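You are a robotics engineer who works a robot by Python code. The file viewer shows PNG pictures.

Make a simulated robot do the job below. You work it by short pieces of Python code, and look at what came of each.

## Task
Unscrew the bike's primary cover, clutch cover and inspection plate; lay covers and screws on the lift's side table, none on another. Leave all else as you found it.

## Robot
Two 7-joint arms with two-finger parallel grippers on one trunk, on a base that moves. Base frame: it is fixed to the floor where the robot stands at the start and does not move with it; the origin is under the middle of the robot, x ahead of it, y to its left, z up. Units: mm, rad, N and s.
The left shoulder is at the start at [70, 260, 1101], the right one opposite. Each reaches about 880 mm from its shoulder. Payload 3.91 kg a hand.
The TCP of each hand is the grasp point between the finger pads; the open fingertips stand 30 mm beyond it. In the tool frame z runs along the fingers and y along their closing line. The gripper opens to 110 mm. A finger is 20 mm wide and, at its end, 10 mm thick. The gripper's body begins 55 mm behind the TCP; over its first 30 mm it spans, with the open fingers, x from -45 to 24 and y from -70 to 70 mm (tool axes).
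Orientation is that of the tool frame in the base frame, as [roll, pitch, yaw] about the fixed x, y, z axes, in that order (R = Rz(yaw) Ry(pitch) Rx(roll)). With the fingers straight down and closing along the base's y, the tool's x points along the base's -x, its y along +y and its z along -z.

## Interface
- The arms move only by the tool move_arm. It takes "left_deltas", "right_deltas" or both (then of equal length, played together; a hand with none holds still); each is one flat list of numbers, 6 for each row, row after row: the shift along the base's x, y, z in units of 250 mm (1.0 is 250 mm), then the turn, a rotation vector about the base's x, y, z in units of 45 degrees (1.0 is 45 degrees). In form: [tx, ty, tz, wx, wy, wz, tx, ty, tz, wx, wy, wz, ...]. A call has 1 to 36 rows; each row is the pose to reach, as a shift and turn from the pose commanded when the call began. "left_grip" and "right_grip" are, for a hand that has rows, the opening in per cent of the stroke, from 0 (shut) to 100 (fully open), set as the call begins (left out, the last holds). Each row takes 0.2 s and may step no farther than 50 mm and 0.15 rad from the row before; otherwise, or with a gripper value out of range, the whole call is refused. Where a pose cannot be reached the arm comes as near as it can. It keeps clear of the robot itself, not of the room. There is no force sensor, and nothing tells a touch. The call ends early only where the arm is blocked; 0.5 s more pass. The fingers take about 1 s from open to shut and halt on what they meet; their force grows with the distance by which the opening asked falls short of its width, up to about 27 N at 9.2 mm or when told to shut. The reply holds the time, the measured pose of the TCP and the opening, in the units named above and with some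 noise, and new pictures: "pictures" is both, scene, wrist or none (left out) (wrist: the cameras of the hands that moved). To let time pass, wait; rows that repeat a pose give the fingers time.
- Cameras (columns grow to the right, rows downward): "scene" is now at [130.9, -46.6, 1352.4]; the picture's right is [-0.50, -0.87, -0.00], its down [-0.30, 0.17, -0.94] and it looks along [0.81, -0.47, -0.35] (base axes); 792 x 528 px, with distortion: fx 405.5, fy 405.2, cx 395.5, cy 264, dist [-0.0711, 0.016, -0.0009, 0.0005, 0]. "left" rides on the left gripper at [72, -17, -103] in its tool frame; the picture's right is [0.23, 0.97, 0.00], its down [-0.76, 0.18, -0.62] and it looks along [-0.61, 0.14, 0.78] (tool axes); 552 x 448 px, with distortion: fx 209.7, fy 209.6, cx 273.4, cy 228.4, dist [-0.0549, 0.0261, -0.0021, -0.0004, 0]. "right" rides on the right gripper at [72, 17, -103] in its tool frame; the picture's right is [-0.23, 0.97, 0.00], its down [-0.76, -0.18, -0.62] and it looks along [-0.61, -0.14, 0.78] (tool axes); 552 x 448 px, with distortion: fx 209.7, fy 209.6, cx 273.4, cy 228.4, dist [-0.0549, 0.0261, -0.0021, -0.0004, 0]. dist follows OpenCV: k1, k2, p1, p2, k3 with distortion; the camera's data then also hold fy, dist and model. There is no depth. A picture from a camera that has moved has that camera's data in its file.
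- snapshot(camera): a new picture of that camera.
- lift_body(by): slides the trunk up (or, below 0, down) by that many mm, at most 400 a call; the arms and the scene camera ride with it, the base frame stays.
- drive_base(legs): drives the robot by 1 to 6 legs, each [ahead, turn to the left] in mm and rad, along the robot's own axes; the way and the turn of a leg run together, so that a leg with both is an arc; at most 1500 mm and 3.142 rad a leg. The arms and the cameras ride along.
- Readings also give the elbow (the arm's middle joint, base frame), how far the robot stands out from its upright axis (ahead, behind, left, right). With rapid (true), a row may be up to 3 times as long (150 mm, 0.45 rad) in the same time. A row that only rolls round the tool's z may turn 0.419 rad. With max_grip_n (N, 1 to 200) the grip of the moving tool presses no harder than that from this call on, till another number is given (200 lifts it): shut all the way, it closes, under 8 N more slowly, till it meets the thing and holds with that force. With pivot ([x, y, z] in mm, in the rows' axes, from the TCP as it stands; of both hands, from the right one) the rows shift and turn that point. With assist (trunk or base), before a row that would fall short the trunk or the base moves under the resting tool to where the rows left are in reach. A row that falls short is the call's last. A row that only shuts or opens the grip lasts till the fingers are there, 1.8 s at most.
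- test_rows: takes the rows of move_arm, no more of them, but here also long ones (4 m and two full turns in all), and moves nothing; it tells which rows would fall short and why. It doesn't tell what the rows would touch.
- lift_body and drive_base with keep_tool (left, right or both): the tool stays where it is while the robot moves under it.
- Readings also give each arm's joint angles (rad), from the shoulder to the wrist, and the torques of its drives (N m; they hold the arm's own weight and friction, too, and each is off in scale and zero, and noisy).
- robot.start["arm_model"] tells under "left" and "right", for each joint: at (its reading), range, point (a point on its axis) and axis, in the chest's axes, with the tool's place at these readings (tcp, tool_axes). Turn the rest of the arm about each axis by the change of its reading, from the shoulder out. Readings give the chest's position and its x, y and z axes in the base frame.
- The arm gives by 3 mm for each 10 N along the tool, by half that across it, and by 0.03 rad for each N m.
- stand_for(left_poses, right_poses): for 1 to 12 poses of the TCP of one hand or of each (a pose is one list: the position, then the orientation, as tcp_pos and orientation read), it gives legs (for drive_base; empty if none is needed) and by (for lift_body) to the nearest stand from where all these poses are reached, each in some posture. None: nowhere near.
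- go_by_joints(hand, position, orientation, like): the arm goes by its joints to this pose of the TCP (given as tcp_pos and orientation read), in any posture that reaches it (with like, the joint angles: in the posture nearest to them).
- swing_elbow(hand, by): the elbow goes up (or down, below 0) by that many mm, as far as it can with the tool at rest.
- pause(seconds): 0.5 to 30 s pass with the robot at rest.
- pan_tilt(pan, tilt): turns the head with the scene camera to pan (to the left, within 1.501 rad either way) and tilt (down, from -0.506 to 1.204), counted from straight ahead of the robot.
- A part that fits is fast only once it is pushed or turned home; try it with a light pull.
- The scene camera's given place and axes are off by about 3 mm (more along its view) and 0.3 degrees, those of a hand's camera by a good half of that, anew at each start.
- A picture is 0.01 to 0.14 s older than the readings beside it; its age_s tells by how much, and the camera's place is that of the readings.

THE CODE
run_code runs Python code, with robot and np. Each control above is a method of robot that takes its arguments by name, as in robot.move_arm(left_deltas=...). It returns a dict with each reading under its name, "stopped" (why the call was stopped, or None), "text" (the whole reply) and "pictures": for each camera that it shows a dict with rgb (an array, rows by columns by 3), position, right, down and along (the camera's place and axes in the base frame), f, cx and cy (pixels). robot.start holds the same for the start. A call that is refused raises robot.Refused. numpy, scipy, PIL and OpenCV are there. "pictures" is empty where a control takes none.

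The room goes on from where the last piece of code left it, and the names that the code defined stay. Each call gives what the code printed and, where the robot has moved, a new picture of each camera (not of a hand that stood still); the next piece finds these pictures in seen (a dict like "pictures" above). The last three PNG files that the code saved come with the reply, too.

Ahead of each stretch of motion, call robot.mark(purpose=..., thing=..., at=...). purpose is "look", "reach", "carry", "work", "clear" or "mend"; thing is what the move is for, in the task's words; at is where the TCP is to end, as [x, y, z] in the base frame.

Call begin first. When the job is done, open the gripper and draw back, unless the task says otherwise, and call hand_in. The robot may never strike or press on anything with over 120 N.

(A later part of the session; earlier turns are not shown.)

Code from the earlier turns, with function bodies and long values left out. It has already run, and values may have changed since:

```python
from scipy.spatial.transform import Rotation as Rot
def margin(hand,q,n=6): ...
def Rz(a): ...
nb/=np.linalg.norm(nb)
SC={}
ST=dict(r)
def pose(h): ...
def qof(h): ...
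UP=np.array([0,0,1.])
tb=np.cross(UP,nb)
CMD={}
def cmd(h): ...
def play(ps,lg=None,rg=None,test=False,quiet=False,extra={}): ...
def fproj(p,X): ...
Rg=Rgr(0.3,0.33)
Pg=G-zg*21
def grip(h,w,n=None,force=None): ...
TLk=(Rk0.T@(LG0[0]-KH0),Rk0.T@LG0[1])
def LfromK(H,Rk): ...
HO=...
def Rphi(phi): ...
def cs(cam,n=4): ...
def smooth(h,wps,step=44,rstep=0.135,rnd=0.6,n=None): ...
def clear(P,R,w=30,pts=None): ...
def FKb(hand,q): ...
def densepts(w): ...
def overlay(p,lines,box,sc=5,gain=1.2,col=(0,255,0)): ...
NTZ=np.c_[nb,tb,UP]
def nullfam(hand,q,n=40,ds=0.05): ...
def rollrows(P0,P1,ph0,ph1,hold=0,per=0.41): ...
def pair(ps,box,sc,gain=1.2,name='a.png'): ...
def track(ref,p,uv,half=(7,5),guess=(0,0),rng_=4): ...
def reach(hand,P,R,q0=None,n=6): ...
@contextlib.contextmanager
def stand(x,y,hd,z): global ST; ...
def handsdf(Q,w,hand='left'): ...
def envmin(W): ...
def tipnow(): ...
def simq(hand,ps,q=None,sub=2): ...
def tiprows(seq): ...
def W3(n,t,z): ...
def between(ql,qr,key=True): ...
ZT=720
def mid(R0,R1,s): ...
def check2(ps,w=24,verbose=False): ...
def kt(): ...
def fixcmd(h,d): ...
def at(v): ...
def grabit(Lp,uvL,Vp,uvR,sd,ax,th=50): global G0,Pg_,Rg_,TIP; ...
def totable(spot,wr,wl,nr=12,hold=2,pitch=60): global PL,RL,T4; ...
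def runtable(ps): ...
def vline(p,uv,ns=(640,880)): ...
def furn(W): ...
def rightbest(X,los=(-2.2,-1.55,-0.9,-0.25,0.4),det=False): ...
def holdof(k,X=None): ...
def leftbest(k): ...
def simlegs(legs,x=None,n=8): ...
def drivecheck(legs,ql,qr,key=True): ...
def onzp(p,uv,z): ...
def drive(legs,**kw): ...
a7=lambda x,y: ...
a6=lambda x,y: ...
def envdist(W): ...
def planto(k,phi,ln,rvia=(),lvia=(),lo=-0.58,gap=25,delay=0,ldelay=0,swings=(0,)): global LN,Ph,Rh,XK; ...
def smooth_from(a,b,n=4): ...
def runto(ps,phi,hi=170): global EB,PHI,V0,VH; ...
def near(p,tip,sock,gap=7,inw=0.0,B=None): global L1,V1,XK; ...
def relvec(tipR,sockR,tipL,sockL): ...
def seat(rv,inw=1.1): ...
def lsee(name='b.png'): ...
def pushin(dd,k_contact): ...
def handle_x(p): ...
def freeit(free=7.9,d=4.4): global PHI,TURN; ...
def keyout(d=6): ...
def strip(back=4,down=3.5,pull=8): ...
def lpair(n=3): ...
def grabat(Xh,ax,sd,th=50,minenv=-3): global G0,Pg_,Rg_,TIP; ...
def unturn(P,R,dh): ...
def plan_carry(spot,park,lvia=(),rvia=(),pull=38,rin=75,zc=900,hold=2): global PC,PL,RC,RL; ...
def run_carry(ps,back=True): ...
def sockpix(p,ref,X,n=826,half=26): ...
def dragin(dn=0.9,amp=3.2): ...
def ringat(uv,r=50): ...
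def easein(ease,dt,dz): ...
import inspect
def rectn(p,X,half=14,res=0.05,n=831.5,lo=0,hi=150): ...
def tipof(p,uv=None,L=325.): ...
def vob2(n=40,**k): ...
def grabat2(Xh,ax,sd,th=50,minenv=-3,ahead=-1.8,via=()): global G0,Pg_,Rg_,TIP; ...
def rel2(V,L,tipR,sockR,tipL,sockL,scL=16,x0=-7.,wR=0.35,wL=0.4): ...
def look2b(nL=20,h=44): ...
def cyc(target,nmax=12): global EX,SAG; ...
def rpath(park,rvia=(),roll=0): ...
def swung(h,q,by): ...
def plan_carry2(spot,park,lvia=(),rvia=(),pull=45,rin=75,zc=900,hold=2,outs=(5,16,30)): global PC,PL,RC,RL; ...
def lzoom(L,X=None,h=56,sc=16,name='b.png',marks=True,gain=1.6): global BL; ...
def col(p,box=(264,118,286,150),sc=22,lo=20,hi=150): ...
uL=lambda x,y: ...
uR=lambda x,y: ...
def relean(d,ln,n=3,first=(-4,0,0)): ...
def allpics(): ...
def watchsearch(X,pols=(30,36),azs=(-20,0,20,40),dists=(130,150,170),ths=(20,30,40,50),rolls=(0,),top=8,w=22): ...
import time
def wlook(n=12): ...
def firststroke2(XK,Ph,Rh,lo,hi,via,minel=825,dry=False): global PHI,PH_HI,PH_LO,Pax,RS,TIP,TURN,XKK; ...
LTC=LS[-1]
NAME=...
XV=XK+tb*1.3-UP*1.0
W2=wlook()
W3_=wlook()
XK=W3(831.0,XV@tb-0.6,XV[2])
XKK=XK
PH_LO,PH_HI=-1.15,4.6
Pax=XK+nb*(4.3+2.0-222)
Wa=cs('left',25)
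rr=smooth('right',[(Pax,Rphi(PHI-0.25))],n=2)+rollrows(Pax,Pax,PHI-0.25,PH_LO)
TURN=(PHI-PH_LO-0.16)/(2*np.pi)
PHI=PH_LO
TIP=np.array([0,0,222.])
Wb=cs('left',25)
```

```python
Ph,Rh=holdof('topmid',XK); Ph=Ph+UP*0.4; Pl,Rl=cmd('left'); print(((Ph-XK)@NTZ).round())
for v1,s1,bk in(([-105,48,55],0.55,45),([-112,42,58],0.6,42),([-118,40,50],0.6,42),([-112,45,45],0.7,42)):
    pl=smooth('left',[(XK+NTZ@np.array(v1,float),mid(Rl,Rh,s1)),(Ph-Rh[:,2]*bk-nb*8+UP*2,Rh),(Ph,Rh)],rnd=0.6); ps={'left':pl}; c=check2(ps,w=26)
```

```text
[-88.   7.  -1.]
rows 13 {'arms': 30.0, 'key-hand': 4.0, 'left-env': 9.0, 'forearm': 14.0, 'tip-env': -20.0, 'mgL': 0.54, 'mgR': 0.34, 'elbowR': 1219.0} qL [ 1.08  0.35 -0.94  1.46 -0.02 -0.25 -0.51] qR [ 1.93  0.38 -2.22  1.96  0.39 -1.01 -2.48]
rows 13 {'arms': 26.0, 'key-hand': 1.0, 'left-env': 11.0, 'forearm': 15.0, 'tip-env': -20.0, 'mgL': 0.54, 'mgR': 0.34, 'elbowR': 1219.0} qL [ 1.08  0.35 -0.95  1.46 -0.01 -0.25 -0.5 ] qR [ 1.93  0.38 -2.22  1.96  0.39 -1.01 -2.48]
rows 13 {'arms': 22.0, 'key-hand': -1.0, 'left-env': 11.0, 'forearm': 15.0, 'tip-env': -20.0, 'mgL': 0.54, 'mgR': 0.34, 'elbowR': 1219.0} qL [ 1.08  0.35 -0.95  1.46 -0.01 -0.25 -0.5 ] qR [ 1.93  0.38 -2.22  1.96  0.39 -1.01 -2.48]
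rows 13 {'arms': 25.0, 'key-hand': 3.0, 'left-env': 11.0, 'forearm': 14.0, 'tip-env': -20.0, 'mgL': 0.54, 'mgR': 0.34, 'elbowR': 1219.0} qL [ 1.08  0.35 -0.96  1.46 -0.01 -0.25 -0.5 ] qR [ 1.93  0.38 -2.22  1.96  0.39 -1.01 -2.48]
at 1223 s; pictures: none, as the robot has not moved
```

```python
Pr,Rr=pose('right'); K_=Pr+np.linspace(0,1,45)[:,None]*(Rr@TIP); hp=densepts(26); rg=np.random.default_rng(0); best=(-9,)
def mkpl(x): return smooth('left',[(XK+NTZ@x[:3],mid(Rl,Rh,x[3])),(Ph-Rh[:,2]*x[4]-nb*x[5]+UP*x[6],Rh),(Ph,Rh)],rnd=0.5)
x0=np.array([-108,50,52,0.62,46,6,0.])
for i in range(60):
    x=(x0 if best[0]<0 else best[1])+rg.normal(size=7)*[6,6,6,0.07,5,4,2]*(i>0); pl=mkpl(x); pp=[((a[0]+b[0])/2,mid(a[1],b[1],0.5)) for a,b in zip(pl[:-1],pl[1:])]+pl
    kc=min(handsdf((K_-P)@R,26).min()-4.4 for P,R in pp); ec=min(clear(P,R,pts=hp)[0] for P,R in pp); s=min(kc+3,ec)-0.05*len(pl)
    if s>best[0]: best=(s,x,kc,ec)
print(best); ps={'left':mkpl(best[1])}; c=check2(ps,w=26)
if c[0]>18 and c[1]>5 and c[2]>8 and c[3]>8 and 'short' not in play(ps,test=True)['text']:
    if not play(ps,lg=26,quiet=True)['stopped']:
        grip('left',0,force=4); SAGD=tb; SAG=3; EX=0; LS=[cs('left',10)]
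        if 7<ST['left_gripper_width']<10: print(cyc(2.2))
        LS.append(cs('left',10)); lpair(2)
```

```text
(np.float64(9.957185715527292), array([-119.737,   54.085,   46.696,    0.48 ,   47.094,   12.141,    2.834]), np.float64(7.607185715527292), 11.3)
rows 13 {'arms': 28.0, 'key-hand': 7.0, 'left-env': 11.0, 'forearm': 17.0, 'tip-env': -20.0, 'mgL': 0.55, 'mgR': 0.34, 'elbowR': 1219.0} qL [ 1.07  0.34 -0.93  1.46 -0.03 -0.25 -0.52] qR [ 1.93  0.38 -2.22  1.96  0.39 -1.01 -2.48]
every row is in reach
left t 1228.8 pos [ 780.4 -372.9 1077.1] err [-2.2 -0.5  0.7] rot err [-0.002  0.002 -0.003] w 8.3 q [ 1.06  0.35 -0.92  1.47 -0.03 -0.26 -0.52]
t 1238.2 turns 1.16 elbow 849 1221 w 16.2 8.2 j7 2.065 -2.485 mg 0.32 lag [ 2.3  0.7 -0.9] hx 36.75 edge 0.2 sag 1.1
t 1247.4 turns 2.16 elbow 851 1225 w 15.9 8.3 j7 2.077 -2.454 mg 0.32 lag [ 2.9 -0.6 -1. ] hx 35.0 edge 0.5 sag -1.2
True
at 1247 s; pictures: scene, right, left, a.png
```

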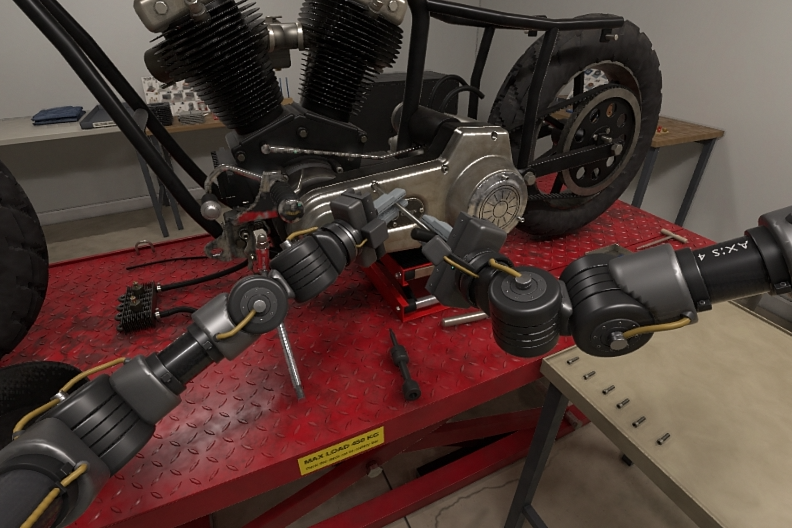

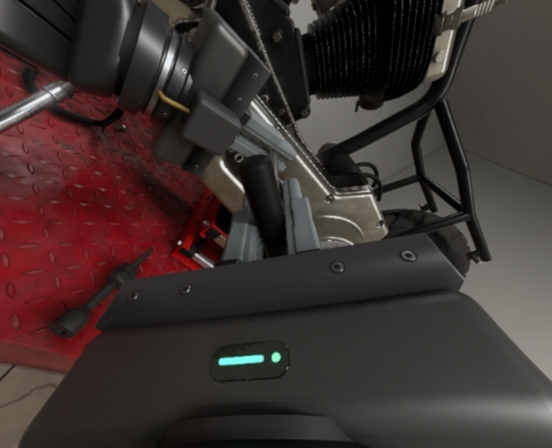

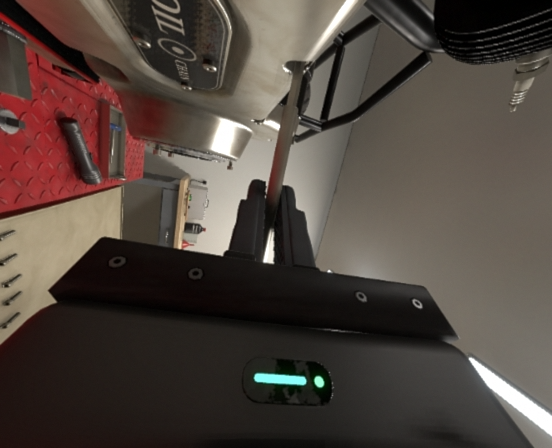

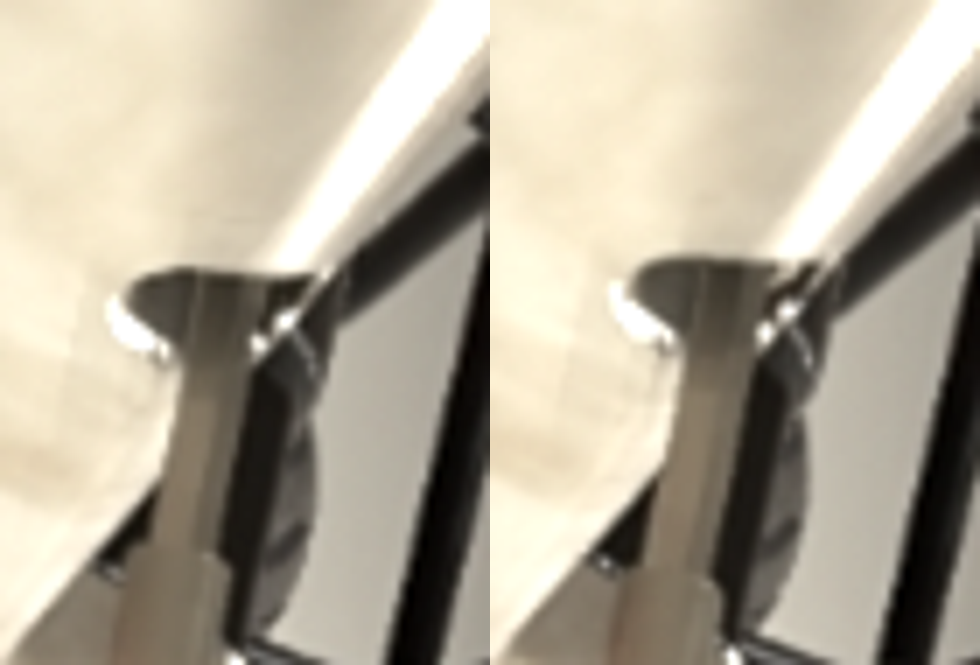

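```python
Pax=Pax-nb*0.5
if cyc(6.17):
    PH_LO=-1.42; print(cyc(7.205))
LS.append(cs('left',10)); u,v=fproj(LS[0],XKK)[0]; BL=(int(u)-25,int(v)-10); pair([LS[0],LS[-1]],(BL[0],BL[1],BL[0]+50,BL[1]+75),12,gain=1.3); print(BL,TURN,PHI)
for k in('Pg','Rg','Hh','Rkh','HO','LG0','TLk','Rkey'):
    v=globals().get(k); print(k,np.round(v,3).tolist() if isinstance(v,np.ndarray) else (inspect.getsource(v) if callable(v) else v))
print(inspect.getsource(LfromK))
```

```text
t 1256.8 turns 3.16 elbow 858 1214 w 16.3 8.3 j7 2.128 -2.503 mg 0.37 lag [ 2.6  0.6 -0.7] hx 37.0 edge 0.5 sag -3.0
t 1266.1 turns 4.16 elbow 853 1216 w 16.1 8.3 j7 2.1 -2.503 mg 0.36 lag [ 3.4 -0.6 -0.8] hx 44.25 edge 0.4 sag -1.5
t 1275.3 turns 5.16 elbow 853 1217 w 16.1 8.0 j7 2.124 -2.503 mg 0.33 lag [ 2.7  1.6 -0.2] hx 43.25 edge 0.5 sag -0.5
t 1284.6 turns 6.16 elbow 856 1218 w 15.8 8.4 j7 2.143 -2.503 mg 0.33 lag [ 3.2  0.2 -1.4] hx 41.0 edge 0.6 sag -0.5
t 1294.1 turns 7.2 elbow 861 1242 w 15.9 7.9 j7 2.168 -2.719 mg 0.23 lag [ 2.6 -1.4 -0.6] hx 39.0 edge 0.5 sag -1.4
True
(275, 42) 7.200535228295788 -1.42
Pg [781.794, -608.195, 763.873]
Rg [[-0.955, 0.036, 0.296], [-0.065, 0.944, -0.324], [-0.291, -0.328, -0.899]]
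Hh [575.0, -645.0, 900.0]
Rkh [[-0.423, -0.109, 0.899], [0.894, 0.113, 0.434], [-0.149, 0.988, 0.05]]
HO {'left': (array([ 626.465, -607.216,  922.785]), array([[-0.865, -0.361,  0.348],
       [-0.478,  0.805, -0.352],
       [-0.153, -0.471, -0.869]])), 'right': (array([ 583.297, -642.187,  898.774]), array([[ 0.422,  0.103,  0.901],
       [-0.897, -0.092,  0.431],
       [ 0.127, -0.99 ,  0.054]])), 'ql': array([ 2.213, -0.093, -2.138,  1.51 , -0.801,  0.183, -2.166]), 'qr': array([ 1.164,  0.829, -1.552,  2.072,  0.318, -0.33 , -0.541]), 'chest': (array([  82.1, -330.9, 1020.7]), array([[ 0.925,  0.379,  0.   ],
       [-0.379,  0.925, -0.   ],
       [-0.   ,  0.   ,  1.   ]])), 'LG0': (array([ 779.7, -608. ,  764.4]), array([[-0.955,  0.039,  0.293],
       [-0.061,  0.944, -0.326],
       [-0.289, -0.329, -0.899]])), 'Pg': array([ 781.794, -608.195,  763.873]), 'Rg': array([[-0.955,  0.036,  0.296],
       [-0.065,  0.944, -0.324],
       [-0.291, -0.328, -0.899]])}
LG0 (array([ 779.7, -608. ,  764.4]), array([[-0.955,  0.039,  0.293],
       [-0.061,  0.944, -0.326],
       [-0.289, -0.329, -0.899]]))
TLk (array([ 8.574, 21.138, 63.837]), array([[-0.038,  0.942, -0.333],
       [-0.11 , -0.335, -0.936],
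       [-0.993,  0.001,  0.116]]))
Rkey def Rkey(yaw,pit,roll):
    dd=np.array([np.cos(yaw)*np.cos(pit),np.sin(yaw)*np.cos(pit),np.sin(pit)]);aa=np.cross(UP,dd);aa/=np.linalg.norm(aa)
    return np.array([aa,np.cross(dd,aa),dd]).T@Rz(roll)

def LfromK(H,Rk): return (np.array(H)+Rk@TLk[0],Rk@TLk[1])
at 1294 s; pictures: scene, right, a.png
```

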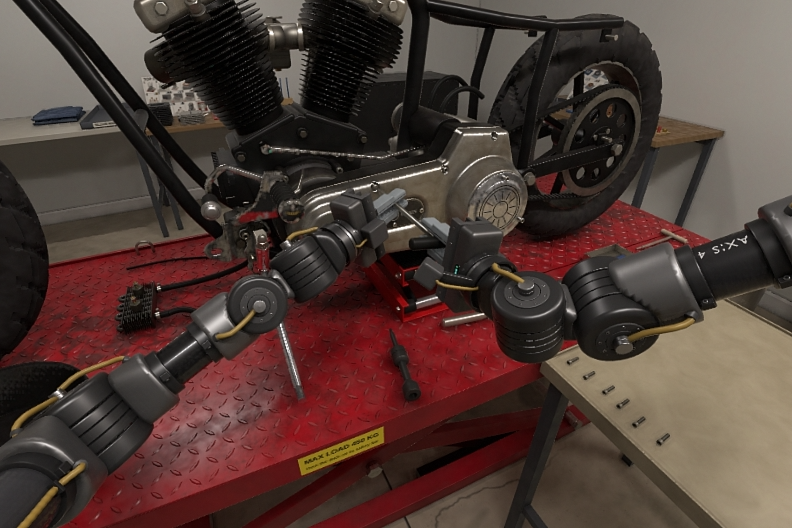

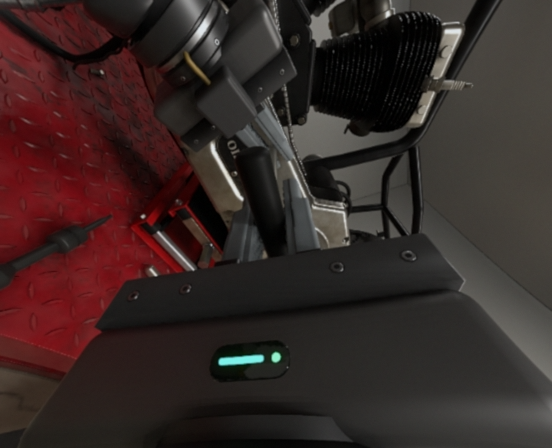

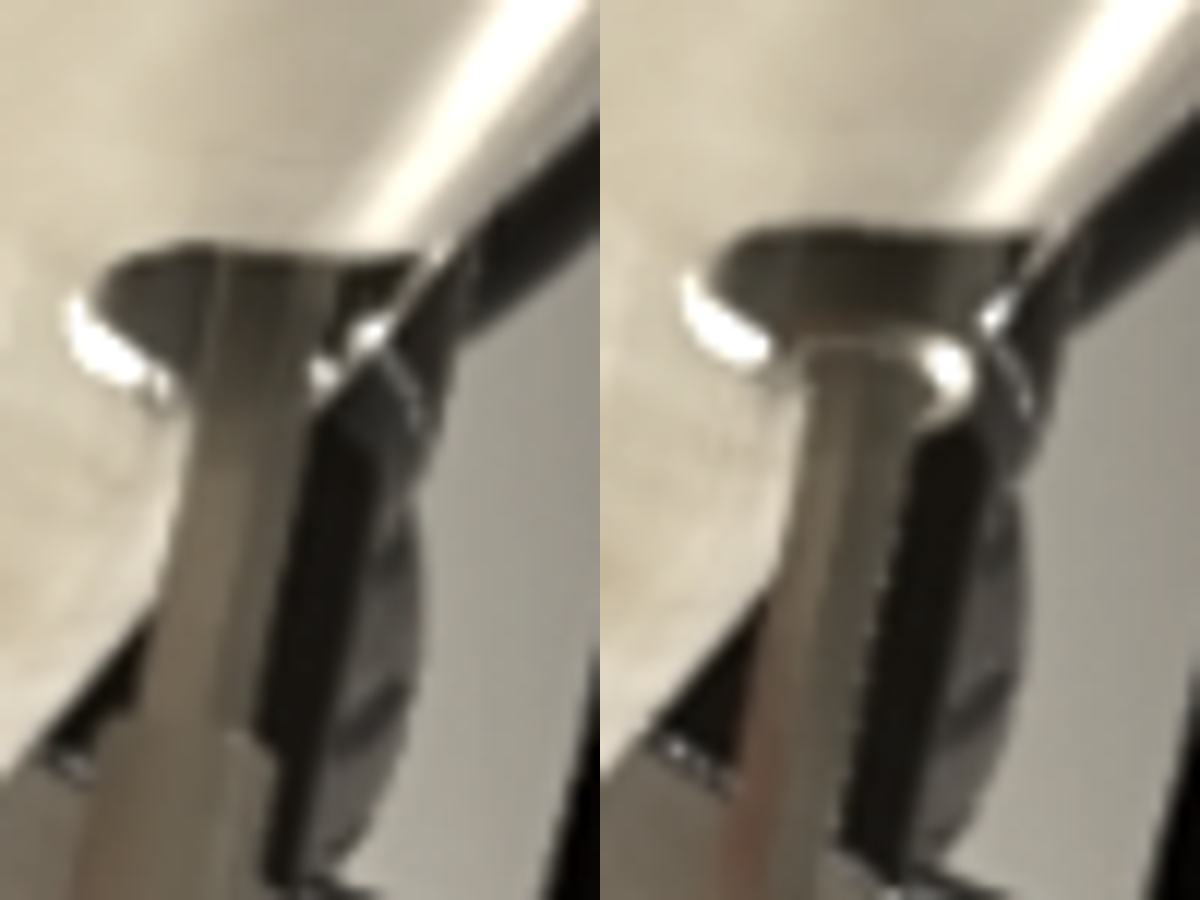

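```python
XTM=XK-nb*(TURN*1.27)
p=cs('left',20)
overlay(p,[],(110,0,280,180),6,gain=1.7).save('a.png')
AP=allpics(); seenpos=[]; Xp=SC['plL']
print({k:(v@NTZ).round(1).tolist() for k,v in SC.items()})
for k,v in AP.items():
    try:
        d=(np.array(v['position'])-SC['plT']); 
        if d@np.array(v['along'])>0: continue
        uv=fproj(v,SC['plT'])[0]; dist=np.linalg.norm(d)
        if 10<uv[0]<v['rgb'].shape[1]-10 and 10<uv[1]<300 and dist<260 and all(np.linalg.norm(d-s)>12 for s in seenpos):
            seenpos.append(d); print(k,v.get('cam'),uv.round(),round(dist),(d@NTZ).round())
    except Exception as e: pass
overlay(LTC,[],(100,90,290,210),6,gain=1.4).save('b.png')
```

```text
{'topmid': [829.4, -454.9, 1077.1], 'plL': [822.1, -434.8, 1012.2], 'plR': [822.2, -552.3, 1012.2], 'plT': [822.1, -493.7, 1031.1], 'plB': [822.0, -493.8, 993.6], 'botmid': [830.8, -584.1, 927.3], 'botfront': [828.7, -433.6, 937.2], 'front': [829.9, -301.1, 1001.3], 'topcorner': [829.1, -600.8, 1088.5], 'toprear': [829.1, -710.4, 1141.1], 'dT': [766.8, -702.3, 1075.9], 'dL': [767.4, -646.4, 974.8], 'dR': [766.5, -760.1, 975.7], 'rear': [829.2, -778.0, 1055.5], 'c1': [767.0, -732.2, 1008.7], 'c2': [767.0, -672.3, 1008.5], 'c3': [766.8, -702.2, 978.8], 'c4': [766.9, -702.2, 1038.6], 'botrear': [829.2, -750.0, 934.0]}
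seen.left None [214.  69.] 174 [-58. 164.   3.]
g.CL1 left [286. 145.] 129 [-59. 114. -16.]
g.L1b left [375. 144.] 255 [-77. 232. -73.]
at 1294 s; pictures: a.png, b.png
```

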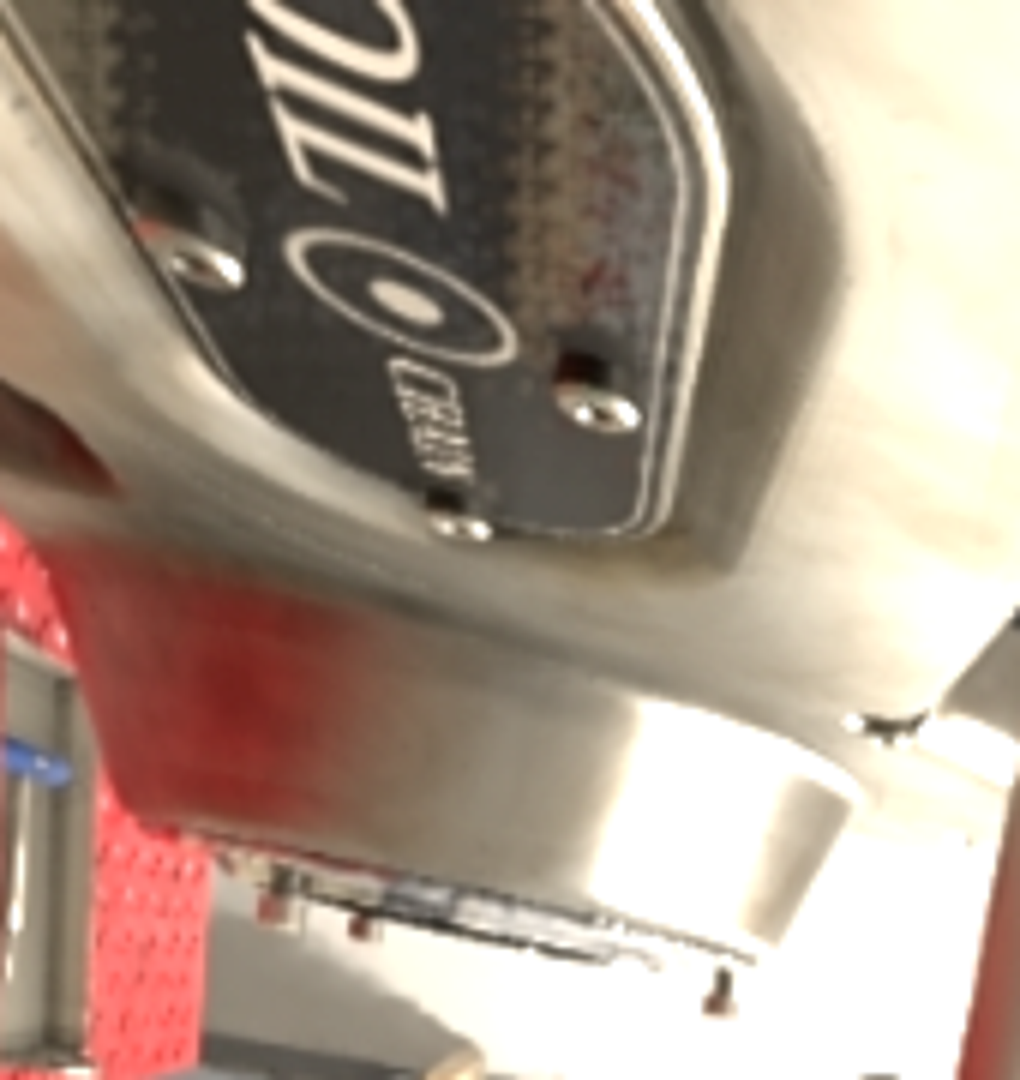

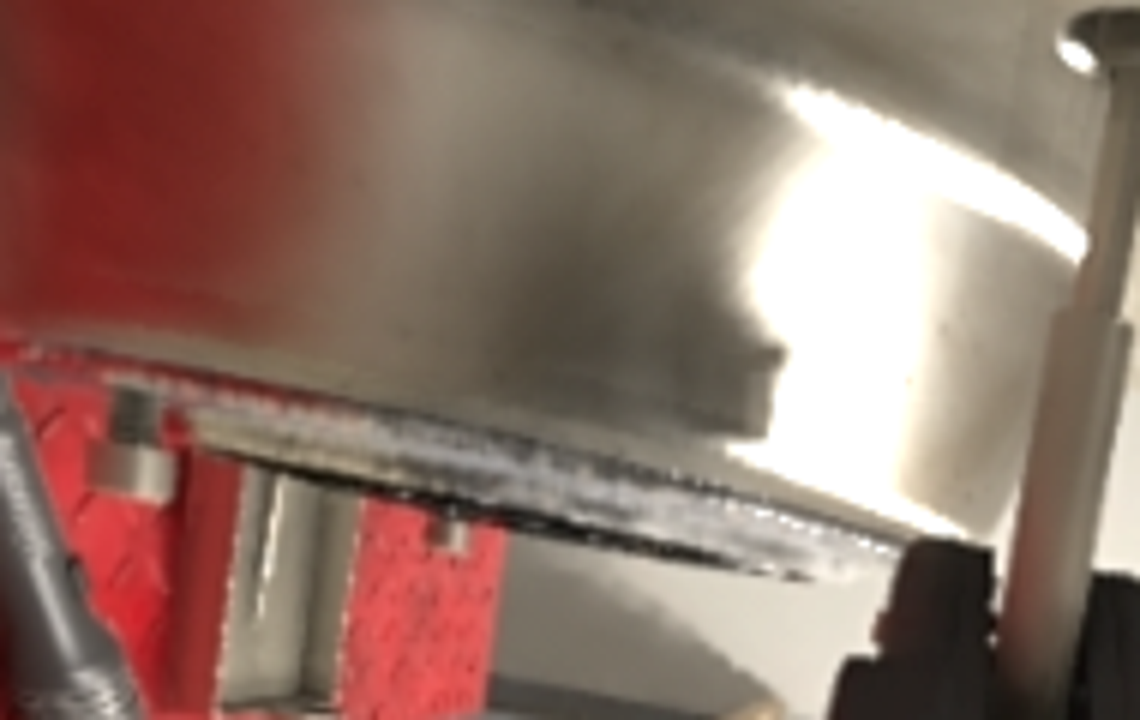

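```python
def rollwin(hand,P,q0,span=5.6,nf=5,det=False):
    q=reach(hand,P,Rphi(1.0),q0)
    if q is None: return (-9,)
    F=nullfam(hand,q,n=nf*2,ds=0.2); best=(-9,); phs=np.arange(-3.55,5.6,0.35); i0=13; m=int(round(span/0.35))
    for q1 in F[::2]:
        Q=np.r_[simq(hand,[(P,Rphi(a)) for a in phs[:i0][::-1]],q1,sub=1)[::-1],[q1],simq(hand,[(P,Rphi(a)) for a in phs[i0+1:]],q1,sub=1)]
        mg=np.array([min(margin(hand,x),3.0-abs(x[6])-0.02) for x in Q]); pts=np.array([FKb(hand,x)[2] for x in Q]); fc=np.minimum(furn(pts[:,3]),furn(pts[:,4]))-70
        for j in range(0,len(phs)-m):
            s=min(mg[j:j+m+1].min(),fc[j:j+m+1].min()/150)
            if s>best[0]: best=(round(float(s),2),round(float(phs[j]),2),round(float(mg[j:j+m+1].min()),2),int(fc[j:j+m+1].min()),q1)
    return best if det else best[:4]
qR0=np.array([1.3,0.5,-1.5,1.5,0,-0.5,-0.5])
def xyof(n,t): return W3(n,t,0)[:2]
t0=time.time()
for n,t,hd,z in((51,-336,-0.389,1100),(51,-336,-0.389,1200),(150,-310,-0.389,1100),(150,-310,-0.2,1150),(200,-300,-0.389,1150)):
    with stand(*xyof(n,t),hd,z):
        print((n,t,hd,z),{k:rollwin('right',X-nb*26,qR0,nf=3) for k,X in(('dR',SC['dR']-nb*7),('dT',SC['dT']-nb*7),('plL',SC['plL']),('plR',SC['plR']),('tm',XTM))})
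print(time.time()-t0)
```

```text
(51, -336, -0.389, 1100) {'dR': (0.3, -0.05, 0.3, 66), 'dT': (0.19, -0.4, 0.19, 101), 'plL': (-0.25, -1.8, -0.25, 170), 'plR': (-0.09, -2.15, -0.09, 146), 'tm': (-0.23, -2.15, -0.23, 216)}
(51, -336, -0.389, 1200) {'dR': (0.26, -0.4, 0.26, 142), 'dT': (0.18, -0.05, 0.18, 158), 'plL': (-0.25, -1.45, -0.25, 185), 'plR': (-0.08, -0.75, -0.08, 186), 'tm': (-0.21, -1.45, -0.21, 238)}
(150, -310, -0.389, 1100) {'dR': (0.4, -0.75, 0.5, 59), 'dT': (0.48, -0.75, 0.48, 75), 'plL': (-0.01, -2.5, -0.01, 129), 'plR': (0.07, -0.75, 0.07, 76), 'tm': (-0.04, -2.5, -0.04, 146)}
(150, -310, -0.2, 1150) {'dR': (0.33, -0.75, 0.33, 152), 'dT': (0.35, -0.4, 0.35, 60), 'plL': (0.27, -1.1, 0.27, 129), 'plR': (0.29, -0.4, 0.29, 77), 'tm': (0.31, -0.4, 0.31, 145)}
(200, -300, -0.389, 1150) {'dR': (0.39, -0.75, 0.39, 123), 'dT': (0.37, -0.75, 0.37, 96), 'plL': (0.16, -1.8, 0.16, 129), 'plR': (0.21, -0.75, 0.21, 80), 'tm': (0.15, -2.5, 0.15, 145)}
18.10491919517517
at 1294 s; pictures: none, as the robot has not moved
```

```python
def axlay(X,yaw,pitch):
    h=np.array([np.cos(yaw),np.sin(yaw),0]); z=h*np.cos(pitch)-UP*np.sin(pitch); x=h*np.sin(pitch)+UP*np.cos(pitch); return X-z*30,np.c_[x,np.cross(z,x),z]
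def bestq(hand,P,R,q0s):
    b=None
    for q0 in q0s:
        q=reach(hand,P,R,np.array(q0,float))
        if q is None: continue
        for f in nullfam(hand,q,n=10,ds=0.15):
            pts=FKb(hand,f)[2]; fc=min(furn(pts[3])[0],furn(pts[4])[0])-70; s=min(margin(hand,f,7),fc/150)
            if b is None or s>b[0]: b=(round(float(s),2),int(fc),f)
    return b
t0=time.time()
for n,t,hd,z in((150,-310,-0.2,1110),(170,-340,-0.15,1110),(130,-340,-0.1,1110),(190,-330,-0.22,1110)):
    with stand(*xyof(n,t),hd,z):
        print((n,t,hd,z),{k:rollwin('right',X-nb*26,qR0,nf=3) for k,X in(('dR',SC['dR']-nb*7),('dT',SC['dT']-nb*7),('dL',SC['dL']-nb*7),('plL',SC['plL']),('plR',SC['plR']),('tm',XTM))})
        b=bestq('left',Pg,Rg,[HO['ql'],[1.5,0,-1.5,1,0,0,-2]]); print('  home',None if b is None else (b[0],b[1],b[2].round(2)))
        for sp in((565,-840),(400,-840),(560,-900)):
            o=[]
            for yaw in(-0.1,-0.5,-0.9,-1.3):
                for pi_ in(38,50):
                    b=bestq('right',*axlay(W3(*sp,ZT+12),yaw,np.radians(pi_)),[[1.0,0.8,-1.2,1.9,0,-0.3,-0.5]]); o.append(None if b is None else b[0])
            print('  lay',sp,o)
print(time.time()-t0)
```

```text
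(150, -310, -0.2, 1110) {'dR': (0.31, -0.75, 0.31, 78), 'dT': (0.32, -0.75, 0.4, 47), 'dL': (0.28, -0.4, 0.28, 61), 'plL': (0.31, -0.4, 0.31, 112), 'plR': (0.22, -0.05, 0.22, 54), 'tm': (0.27, -2.5, 0.27, 130)}
  home None
  lay (565, -840) [0.48, 0.53, 0.43, 0.49, 0.01, 0.22, 0.0, 0.12]
  lay (400, -840) [0.22, 0.19, 0.11, 0.11, 0.12, None, None, None]
  lay (560, -900) [0.61, 0.65, 0.52, 0.59, 0.16, 0.31, 0.06, 0.15]
(170, -340, -0.15, 1110) {'dR': (0.23, -0.75, 0.23, 154), 'dT': (0.26, -0.75, 0.26, 74), 'dL': (0.22, -0.4, 0.22, 135), 'plL': (0.19, -2.15, 0.19, 144), 'plR': (0.26, -0.75, 0.27, 38), 'tm': (0.31, -2.15, 0.31, 193)}
  home None
  lay (565, -840) [0.35, 0.38, 0.32, 0.35, None, 0.11, None, 0.06]
  lay (400, -840) [0.12, 0.08, 0.03, 0.0, 0.03, None, None, None]
  lay (560, -900) [0.46, 0.5, 0.39, 0.44, 0.0, 0.22, None, 0.12]
(130, -340, -0.1, 1110) {'dR': (0.26, -0.75, 0.26, 150), 'dT': (0.3, -1.1, 0.3, 229), 'dL': (0.35, -0.4, 0.35, 69), 'plL': (0.38, -0.4, 0.38, 112), 'plR': (0.25, -1.1, 0.25, 48), 'tm': (0.37, -0.4, 0.37, 131)}
  home None
  lay (565, -840) [0.41, 0.45, 0.39, 0.42, None, 0.16, None, 0.09]
  lay (400, -840) [0.14, 0.11, 0.06, 0.04, 0.07, None, None, None]
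  lay (560, -900) [0.52, 0.56, 0.45, 0.51, 0.06, 0.26, 0.0, 0.1]
(190, -330, -0.22, 1110) {'dR': (0.25, -0.75, 0.25, 154), 'dT': (0.25, -0.75, 0.28, 38), 'dL': (0.26, -0.4, 0.26, 137), 'plL': (0.19, -1.8, 0.19, 104), 'plR': (0.24, -0.4, 0.24, 40), 'tm': (0.33, -1.8, 0.33, 124)}
  home None
  lay (565, -840) [0.37, 0.4, 0.33, 0.36, None, 0.11, None, 0.06]
  lay (400, -840) [0.14, 0.1, 0.04, 0.02, 0.04, None, None, None]
  lay (560, -900) [0.49, 0.52, 0.41, 0.46, 0.0, 0.22, 0.0, 0.11]
17.9223530292511
at 1294 s; pictures: none, as the robot has not moved
```

```python
for n,t,hd,z in((150,-310,-0.42,1110),(150,-310,-0.42,1050),(150,-310,-0.55,1110),(140,-320,-0.48,1080)):
    with stand(*xyof(n,t),hd,z):
        b=bestq('left',Pg,Rg,[HO['ql'],[1.5,0,-1.5,1,0,0,-2]]); print((n,t,hd,z),'home',None if b is None else (b[0],b[1],b[2].round(2)))
        print('   ',{k:rollwin('right',X-nb*26,qR0,nf=3) for k,X in(('dR',SC['dR']-nb*7),('dT',SC['dT']-nb*7),('dL',SC['dL']-nb*7))})
        for sp in((565,-840),(480,-840),(440,-900)):
            o=[]
            for yaw in(-0.1,-0.5):
                for pi_ in(38,50):
                    b=bestq('right',*axlay(W3(*sp,ZT+12),yaw,np.radians(pi_)),[[1.0,0.8,-1.2,1.9,0,-0.3,-0.5]]); o.append(None if b is None else b[0])
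            print('    lay',sp,o)
print(qof('left').round(2),qof('right').round(2),ST['robot x, y, heading'])
```

```text
(150, -310, -0.42, 1110) home (0.17, 186, array([ 1.67, -0.22, -2.4 ,  1.03, -0.59,  0.1 , -2.81]))
    {'dR': (0.39, -0.75, 0.48, 58), 'dT': (0.5, -0.75, 0.52, 75), 'dL': (0.18, -1.1, 0.25, 27)}
    lay (565, -840) [0.65, 0.7, 0.61, 0.6]
    lay (480, -840) [0.45, 0.48, 0.38, 0.43]
    lay (440, -900) [0.52, 0.54, 0.41, 0.46]
(150, -310, -0.42, 1050) home (0.21, 184, array([ 1.79, -0.19, -2.35,  1.12, -0.64,  0.14, -2.78]))
    {'dR': (0.25, -1.1, 0.4, 37), 'dT': (0.43, -1.1, 0.52, 63), 'dL': (0.01, -0.75, 0.12, 0)}
    lay (565, -840) [0.55, 0.61, 0.52, 0.48]
    lay (480, -840) [0.33, 0.38, 0.27, 0.32]
    lay (440, -900) [0.4, 0.44, 0.3, 0.35]
(150, -310, -0.55, 1110) home (0.19, 190, array([ 1.71, -0.03, -2.37,  1.24, -0.62, -0.03, -2.75]))
    {'dR': (0.34, -0.75, 0.39, 51), 'dT': (0.31, -1.1, 0.31, 84), 'dL': (0.2, -0.05, 0.2, 45)}
    lay (565, -840) [0.74, 0.82, 0.73, 0.62]
    lay (480, -840) [0.54, 0.59, 0.48, 0.54]
    lay (440, -900) [0.62, 0.64, 0.5, 0.56]
(140, -320, -0.48, 1080) home (0.19, 187, array([ 1.76, -0.09, -2.37,  1.2 , -0.61,  0.05, -2.78]))
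    {'dR': (0.26, -1.1, 0.33, 39), 'dT': (0.35, -1.1, 0.35, 64), 'dL': (0.12, -0.75, 0.2, 18)}
    lay (565, -840) [0.65, 0.72, 0.64, 0.53]
    lay (480, -840) [0.43, 0.48, 0.38, 0.43]
    lay (440, -900) [0.49, 0.53, 0.39, 0.45]
[ 1.07  0.35 -0.94  1.46 -0.02 -0.25 -0.51] [ 2.    0.34 -2.34  1.99  0.47 -1.03 -2.72] [65.5, -123.6, -0.393]
at 1294 s; pictures: none, as the robot has not moved
```

```python
def chest2(): return np.array(ST['chest position'],float),Rz(ST['robot x, y, heading'][2])
oc,Ac=HO['chest']; Ac=Ac if abs(Ac[0,1]-0.379)<0.01 else Ac.T
o1,A1=chest2(); T_=lambda P,R:(o1+A1@(Ac.T@(P-oc)),A1@Ac.T@R)
Prh,Rrh=T_(*HO['right']); Prh=Prh+UP*0
# key frame from the right hand; make the handle level
def keyframe(P,R): return P-R[:,2]*2.5,R@Rz(np.pi)
def leftgrasp(P,R,s=68):
    H,Rk=keyframe(P,R); return H+Rk@(TLk[0]+[0,0,s-66.5]),Rk@TLk[1]
Plh,Rlh=leftgrasp(Prh,Rrh); print((Prh@NTZ).round(),(Plh@NTZ).round(),((Plh+Rlh[:,2]*22.5-Prh)@Rrh).round(1))
Pl,Rl=cmd('left'); Pr,Rr=cmd('right')
pl=[(Pl,Rl)]*2+smooth('left',[(Pl-Rl[:,2]*50-nb*10,Rl),(W3(660,-350,1085),mid(Rl,Rlh,0.35)),(Plh-Rlh[:,2]*85+tb*15,mid(Rl,Rlh,0.95)),(Plh-Rlh[:,2]*42,Rlh)],rnd=0.8)
rr=[(Pr,Rr)]*2+[(Pr-nb*d,Rr) for d in(4,12,24)]; CMD['right']=rr[-1]
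Rm=Rphi(0.0)
rr+=smooth('right',[(Pr-nb*45-tb*45-UP*20,mid(Rphi(0.0),Rrh,0.0)),(Prh,Rrh)],rnd=0.8); CMD['right']=(Pr,Rr)
N=max(len(pl),len(rr)); rr+=[rr[-1]]*(N-len(rr)); pl+=[pl[-1]]*(N-len(pl)); ps={'left':pl,'right':rr}; c=check2(ps,verbose=True)
```

```text
[ 517. -489.  988.] [ 572. -457. 1011.] [-1.1 -0.1 65.5]
rows 29 {'arms': 18.0, 'key-hand': 7.0, 'left-env': 11.0, 'forearm': 24.0, 'tip-env': -13.0, 'mgL': -1.28, 'mgR': 0.2, 'elbowR': 1072.0} qL [ 1.51 -0.61  0.    0.86  2.71 -1.23 -1.32] qR [ 1.49  0.78 -2.05  2.07  0.64 -0.36 -0.47]
[[  48.     7.2   11.2   24.1  -13.     0.7    0.2 1239.6]
 [  48.     7.2   11.2   24.1  -13.     0.7    0.2 1239.6]
 [  59.     7.9   22.8   49.8   -9.     0.8    0.2 1239.9]
 [  68.    19.6   28.4   71.6   -1.     0.8    0.2 1240.5]
 [  69.    25.3   39.    86.6   11.     0.7    0.2 1240.4]
 [  65.    32.9   44.6  100.3   12.6    0.7    0.2 1232. ]
 [  63.    40.2   47.3  108.1   14.3    0.6    0.2 1223.9]
 [  62.    48.6   52.    99.6   16.     0.6    0.3 1216. ]
 [  62.    58.    58.4   92.6   17.7    0.5    0.3 1208.2]
 [  58.    68.2   64.    89.8   19.4    0.5    0.3 1200.6]
 [  55.    78.9   64.7  100.    21.2    0.5    0.3 1193.2]
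 [  51.    86.2   66.   137.6   23.    -0.1    0.4 1185.9]
 [  44.    87.9   73.2  153.7   24.8   -0.6    0.4 1178.9]
 [  37.    88.1   82.8  160.6   26.7   -0.7    0.4 1172.1]
 [  32.    88.5   93.2  173.    28.6   -0.8    0.4 1165.5]
 [  29.    88.9  102.3  188.7   30.6   -0.9    0.4 1159.2]
 [  29.    87.5  111.1  205.5   33.2   -0.9    0.4 1154.3]
 [  31.    83.3  120.5  222.6   37.1   -1.     0.4 1150.3]
 [  35.    77.7  130.6  234.8   41.4   -1.     0.4 1145.9]
 [  33.    72.8  141.2  239.1   45.9   -1.1    0.4 1140.7]
 [  34.    69.1  150.4  242.3   50.6   -1.1    0.4 1134.7]
 [  38.    66.8  156.7  244.6   55.4   -1.1    0.4 1128.1]
 [  44.    65.7  163.7  245.8   57.7   -1.2    0.4 1121. ]
 [  52.    65.9  171.4  246.2   57.9   -1.2    0.4 1113.5]
 [  51.    65.6  179.1  244.9   59.7   -1.3    0.4 1105.6]
 [  38.    52.3  181.4  233.7   62.7   -1.3    0.4 1097.5]
 [  18.    24.3  181.4  212.2   66.6   -1.2    0.4 1089.1]
 [  23.    27.6  181.4  212.2   71.1   -1.2    0.4 1080.5]
 [  29.    30.9  181.4  212.2   75.9   -1.2    0.4 1071.6]]
at 1294 s; pictures: none, as the robot has not moved
```

```python
def jpath(h,q0,q1,step=44,rstep=0.135):
    u=np.linspace(0,1,200); PR=[FKb(h,q0+(q1-q0)*s)[:2] for s in u]
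    ds=[max(np.linalg.norm(a[0]-b[0])/step,Rot.from_matrix(a[1]@b[1].T).magnitude()/rstep) for a,b in zip(PR[:-1],PR[1:])]; s=np.r_[0,np.cumsum(ds)]; N=int(np.ceil(s[-1]))
    return [PR[int(np.argmin(np.abs(s-s[-1]*i/N)))] for i in range(1,N+1)]
p0=[(Pl,Rl)]*2+smooth('left',[(Pl-Rl[:,2]*50-nb*10,Rl),(Pl-Rl[:,2]*60-nb*60,Rl)],rnd=0.5); qa=simq('left',p0)[-1]
Ppre=Plh-Rlh[:,2]*60; qb=reach('left',Ppre,Rlh,HO['ql']); F=nullfam('left',qb,n=20,ds=0.12)
for f in F[::3]:
    pj=jpath('left',qa,f); Q=simq('left',pj,qa); print(f.round(2),len(pj),'mg',round(min(margin('left',q,7) for q in Q),2),Q[-1].round(2))
```

```text
[ 1.99  0.02 -1.54  1.45 -1.42 -0.02 -2.41] 26 mg 0.35 [ 2.18  0.01 -1.85  1.52 -1.12  0.16 -2.28]
[ 2.12  0.02 -1.75  1.5  -1.22  0.11 -2.32] 26 mg 0.37 [ 2.19  0.   -1.87  1.52 -1.1   0.17 -2.27]
[ 2.24 -0.01 -1.96  1.54 -1.    0.22 -2.23] 26 mg 0.39 [ 2.2   0.   -1.89  1.52 -1.08  0.18 -2.26]
[ 2.36 -0.07 -2.16  1.57 -0.77  0.3  -2.12] 26 mg 0.4 [ 2.21 -0.   -1.91  1.53 -1.06  0.19 -2.26]
[ 2.46 -0.14 -2.35  1.6  -0.53  0.36 -2.01] 26 mg 0.4 [ 2.22 -0.01 -1.93  1.53 -1.03  0.2  -2.25]
[ 2.54 -0.23 -2.54  1.62 -0.28  0.39 -1.88] 26 mg 0.39 [ 2.24 -0.01 -1.95  1.54 -1.01  0.21 -2.24]
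at 1294 s; pictures: none, as the robot has not moved
```

```python
def fitn(ps,N):
    """resample a pose list (start excluded) to N rows"""
    n=len(ps); out=[]
    for i in range(1,N+1):
        x=i*n/N-1; j=int(np.clip(np.floor(x),0,n-2)); f=x-j
        out.append((ps[j][0]+(ps[j+1][0]-ps[j][0])*f,mid(ps[j][1],ps[j+1][1],f) if f>=0 else ps[j][1]))
    out[-1]=ps[-1]; return out
qb=F[9]; pj=jpath('left',qa,qb,step=46,rstep=0.142); pj[-1]=(Ppre,Rlh)
pl=p0+pj
rr=[(Pr,Rr)]*2+[(Pr-nb*d,Rr) for d in(4,12,24)]; CMD['right']=rr[-1]
rr+=smooth('right',[(Pr-nb*50-tb*70-UP*25,Rphi(-0.3)),(Prh,Rrh)],rnd=0.8); CMD['right']=(Pr,Rr)
print(len(pl),len(rr)); N=max(len(pl),len(rr)); rr+=[rr[-1]]*(N-len(rr)); pl+=[pl[-1]]*(N-len(pl)); ps={'left':pl,'right':rr}; c=check2(ps,verbose=True)
```

```text
29 29
rows 29 {'arms': -59.0, 'key-hand': -6.0, 'left-env': 11.0, 'forearm': 24.0, 'tip-env': -13.0, 'mgL': 0.4, 'mgR': 0.2, 'elbowR': 1080.0} qL [ 2.21 -0.   -1.91  1.53 -1.06  0.19 -2.26] qR [ 1.52  0.77 -2.11  2.07  0.67 -0.37 -0.46]
[[  48.     7.2   11.2   24.1  -13.     0.7    0.2 1239.6]
 [  48.     7.2   11.2   24.1  -13.     0.7    0.2 1239.6]
 [  60.     8.4   22.2   49.8   -9.     0.8    0.2 1239.9]
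 [  68.    22.7   26.9   83.1   -1.     0.8    0.2 1240.5]
 [  51.    28.4   47.1  115.8   11.     0.6    0.2 1240.4]
 [  25.    10.3   46.5  115.1   13.6    0.7    0.2 1231. ]
 [   3.    -3.6   63.9  117.1   16.2    0.7    0.2 1222.1]
 [ -15.    -6.2   77.8  121.5   18.8    0.7    0.2 1213.6]
 [ -20.    -1.6   87.6  127.6   21.5    0.7    0.3 1205.4]
 [ -13.     4.4  105.6  135.2   24.2    0.7    0.3 1197.7]
 [ -22.    17.3  128.5  137.3   26.9    0.7    0.3 1190.3]
 [ -27.    31.8  153.8  140.6   29.8    0.7    0.3 1183.3]
 [ -33.    40.3  168.3  144.3   32.7    0.7    0.3 1176.6]
 [ -33.    41.1  173.7  144.3   35.6    0.7    0.3 1170.6]
 [ -37.    41.8  179.9  145.3   38.5    0.6    0.3 1166.9]
 [ -43.    40.9  188.6  147.2   41.6    0.6    0.4 1164.7]
 [ -46.    40.1  196.1  149.9   44.9    0.6    0.4 1161.9]
 [ -53.    37.7  200.6  151.8   48.3    0.6    0.4 1158.2]
 [ -57.    33.1  206.1  154.2   52.     0.6    0.4 1153.7]
 [ -59.    28.1  212.5  157.8   55.7    0.6    0.4 1148.4]
 [ -54.    27.4  214.4  162.7   59.5    0.5    0.4 1142.4]
 [ -49.    33.3  217.1  169.4   63.3    0.5    0.4 1135.9]
 [ -46.    42.3  220.6  176.5   64.3    0.5    0.4 1128.8]
 [ -45.    44.4  226.   183.5   63.9    0.5    0.4 1121.4]
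 [ -31.    33.8  227.8  190.1   64.7    0.5    0.4 1113.6]
 [ -22.    15.3  224.9  198.4   66.5    0.5    0.4 1105.5]
 [  -9.    12.7  216.6  207.5   69.1    0.4    0.4 1097.2]
 [   7.    28.9  205.3  213.8   72.3    0.4    0.4 1088.6]
 [  40.    48.2  183.8  221.9   75.9    0.4    0.4 1079.7]]
at 1294 s; pictures: none, as the robot has not moved
```

```python
def jbez(h,q0,qm,q1,step=46,rstep=0.142,n=60):
    u=np.linspace(0,1,n); Qs=[(1-s)**2*q0+2*s*(1-s)*qm+s*s*q1 for s in u]; PR=[FKb(h,q)[:2] for q in Qs]
    ds=[max(np.linalg.norm(a[0]-b[0])/step,np.arccos(np.clip((np.trace(a[1]@b[1].T)-1)/2,-1,1))/rstep) for a,b in zip(PR[:-1],PR[1:])]; s=np.r_[0,np.cumsum(ds)]; N=int(np.ceil(s[-1]*1.01))
    uu=np.interp(s[-1]*np.arange(1,N+1)/N,s,u); return [FKb(h,(1-x)**2*q0+2*x*(1-x)*qm+x*x*q1)[:2] for x in uu]
p0=[(Pl,Rl)]*2+[(Pl-Rl[:,2]*22-nb*3,Rl),(Pl-Rl[:,2]*52-nb*14,Rl)]; qa=simq('left',p0)[-1]
rr0=list(rr); Qr0=simq('right',rr0); hp=densepts(24)[::2]
def evalL(qm):
    pj=jbez('left',qa,qm,qb); pj[-1]=(Ppre,Rlh); Q=simq('left',pj,qa,sub=1); o=[]
    for i,q in enumerate(Q):
        qr=Qr0[min(i+4,len(Qr0)-1)]; b=between(q,qr); P,R,pt=FKb('left',q); o.append([min(b),clear(P,R,pts=hp)[0]+(15 if i<2 else 0),envmin(np.linspace(pt[3],pt[5],6)).min()-62,margin('left',q,7)*130])
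    m=np.array(o).min(0); return min(m.min(),34)-0.8*len(pj),m,pj
rg=np.random.default_rng(1); qm=(qa+qb)/2+[0,0.35,0,0,0,0,0]; best=(*evalL(qm),qm); t0=time.time()
while time.time()-t0<40:
    q_=best[3]+rg.normal(size=7)*rg.choice([0.08,0.25]); e=evalL(q_)
    if e[0]>best[0]: best=(*e,q_)
print(best[0],best[1],len(best[2]),best[3].round(2))
pl=p0+best[2]; rr=list(rr0); N=max(len(pl),len(rr)); rr+=[rr[-1]]*(N-len(rr)); pl+=[pl[-1]]*(N-len(pl)); ps={'left':pl,'right':rr}; c=check2(ps,verbose=True)
```

```text
10.98140033447654 [32.    37.9   72.405 30.181] 24 [ 1.38  1.48 -1.75  2.1   0.05  0.08 -0.9 ]
rows 29 {'arms': 32.0, 'key-hand': 7.0, 'left-env': 11.0, 'forearm': 24.0, 'tip-env': -13.0, 'mgL': 0.23, 'mgR': 0.2, 'elbowR': 1080.0} qL [ 2.11  0.02 -1.73  1.49 -1.23  0.1  -2.33] qR [ 1.52  0.77 -2.11  2.07  0.67 -0.37 -0.46]
[[  48.     7.2   11.2   24.1  -13.     0.7    0.2 1239.6]
 [  48.     7.2   11.2   24.1  -13.     0.7    0.2 1239.6]
 [  57.     7.2   20.8   39.9   -9.     0.8    0.2 1239.9]
 [  72.    21.6   24.7   70.4   -1.     0.8    0.2 1240.5]
 [ 100.    39.9   22.9   77.    11.     0.8    0.2 1240.4]
 [ 109.    64.9   29.4   86.9   13.6    0.7    0.2 1231. ]
 [ 119.    87.9   39.3   98.4   16.2    0.7    0.2 1222.1]
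 [ 130.   109.3   46.6  109.4   18.8    0.7    0.2 1213.6]
 [ 139.   128.3   50.5  117.9   21.5    0.7    0.3 1205.4]
 [ 145.   142.2   51.1  122.5   24.2    0.7    0.3 1197.7]
 [ 150.   151.4   48.1  122.8   26.9    0.6    0.3 1190.3]
 [ 152.   157.5   40.7  119.1   29.8    0.6    0.3 1183.3]
 [ 149.   161.3   29.3  112.3   32.7    0.7    0.3 1176.6]
 [ 143.   162.8   27.3  103.6   35.6    0.7    0.3 1170.6]
 [ 134.   158.3   38.9   94.2   38.5    0.7    0.3 1166.9]
 [ 124.   148.3   57.8   85.2   41.6    0.7    0.4 1164.7]
 [ 115.   132.3   58.2   77.9   44.9    0.7    0.4 1161.9]
 [ 107.   116.4   66.    73.3   48.3    0.7    0.4 1158.2]
 [ 101.   101.    74.9   72.4   52.     0.6    0.4 1153.7]
 [  88.    86.3   75.7   75.9   55.7    0.6    0.4 1148.4]
 [  75.    72.3   77.8   83.7   59.5    0.5    0.4 1142.4]
 [  64.    59.4   87.2   95.8   63.3    0.5    0.4 1135.9]
 [  53.    47.7  102.8  111.4   64.3    0.4    0.4 1128.8]
 [  43.    38.2  122.9  129.9   63.9    0.4    0.4 1121.4]
 [  36.    32.6  144.2  150.6   64.7    0.4    0.4 1113.6]
 [  32.    32.8  158.4  170.6   66.5    0.3    0.4 1105.5]
 [  32.    38.3  175.6  192.7   69.1    0.3    0.4 1097.2]
 [  37.    46.4  183.8  216.5   72.3    0.2    0.4 1088.6]
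 [  40.    48.2  183.8  216.5   75.9    0.2    0.4 1079.7]]
at 1294 s; pictures: none, as the robot has not moved
```

```python
if 'short' not in play(ps,test=True)['text']:
    NAME='black hex key'; robot.mark(purpose='carry',thing='black hex key back to its place (hand-over to the left hand)',at=[float(v) for v in Plh])
    play(ps,lg=32)
    p=cs('left',4); Pq,Rq=pose('right'); overlay(p,[np.array([Pq+Rq[:,2]*s for s in np.linspace(30,222,20)])],(100,20,450,290),3,gain=1.2).save('a.png')
```

```text
every row is in reach
left t 1300.8 pos [ 590.4 -380.8 1065.3] err [-2.5 -1.3  1.5] rot err [-0.001 -0.004  0.003] w 32.3 q [ 2.13  0.02 -1.76  1.51 -1.21  0.11 -2.31]
right t 1300.8 pos [ 561.4 -435.1  988.1] err [-1.   1.1  0.2] rot err [-0.003 -0.003 -0.   ] w 15.9 q [ 1.44  0.8  -1.98  2.08  0.59 -0.36 -0.49]
at 1301 s; pictures: scene, right, left, a.png
```

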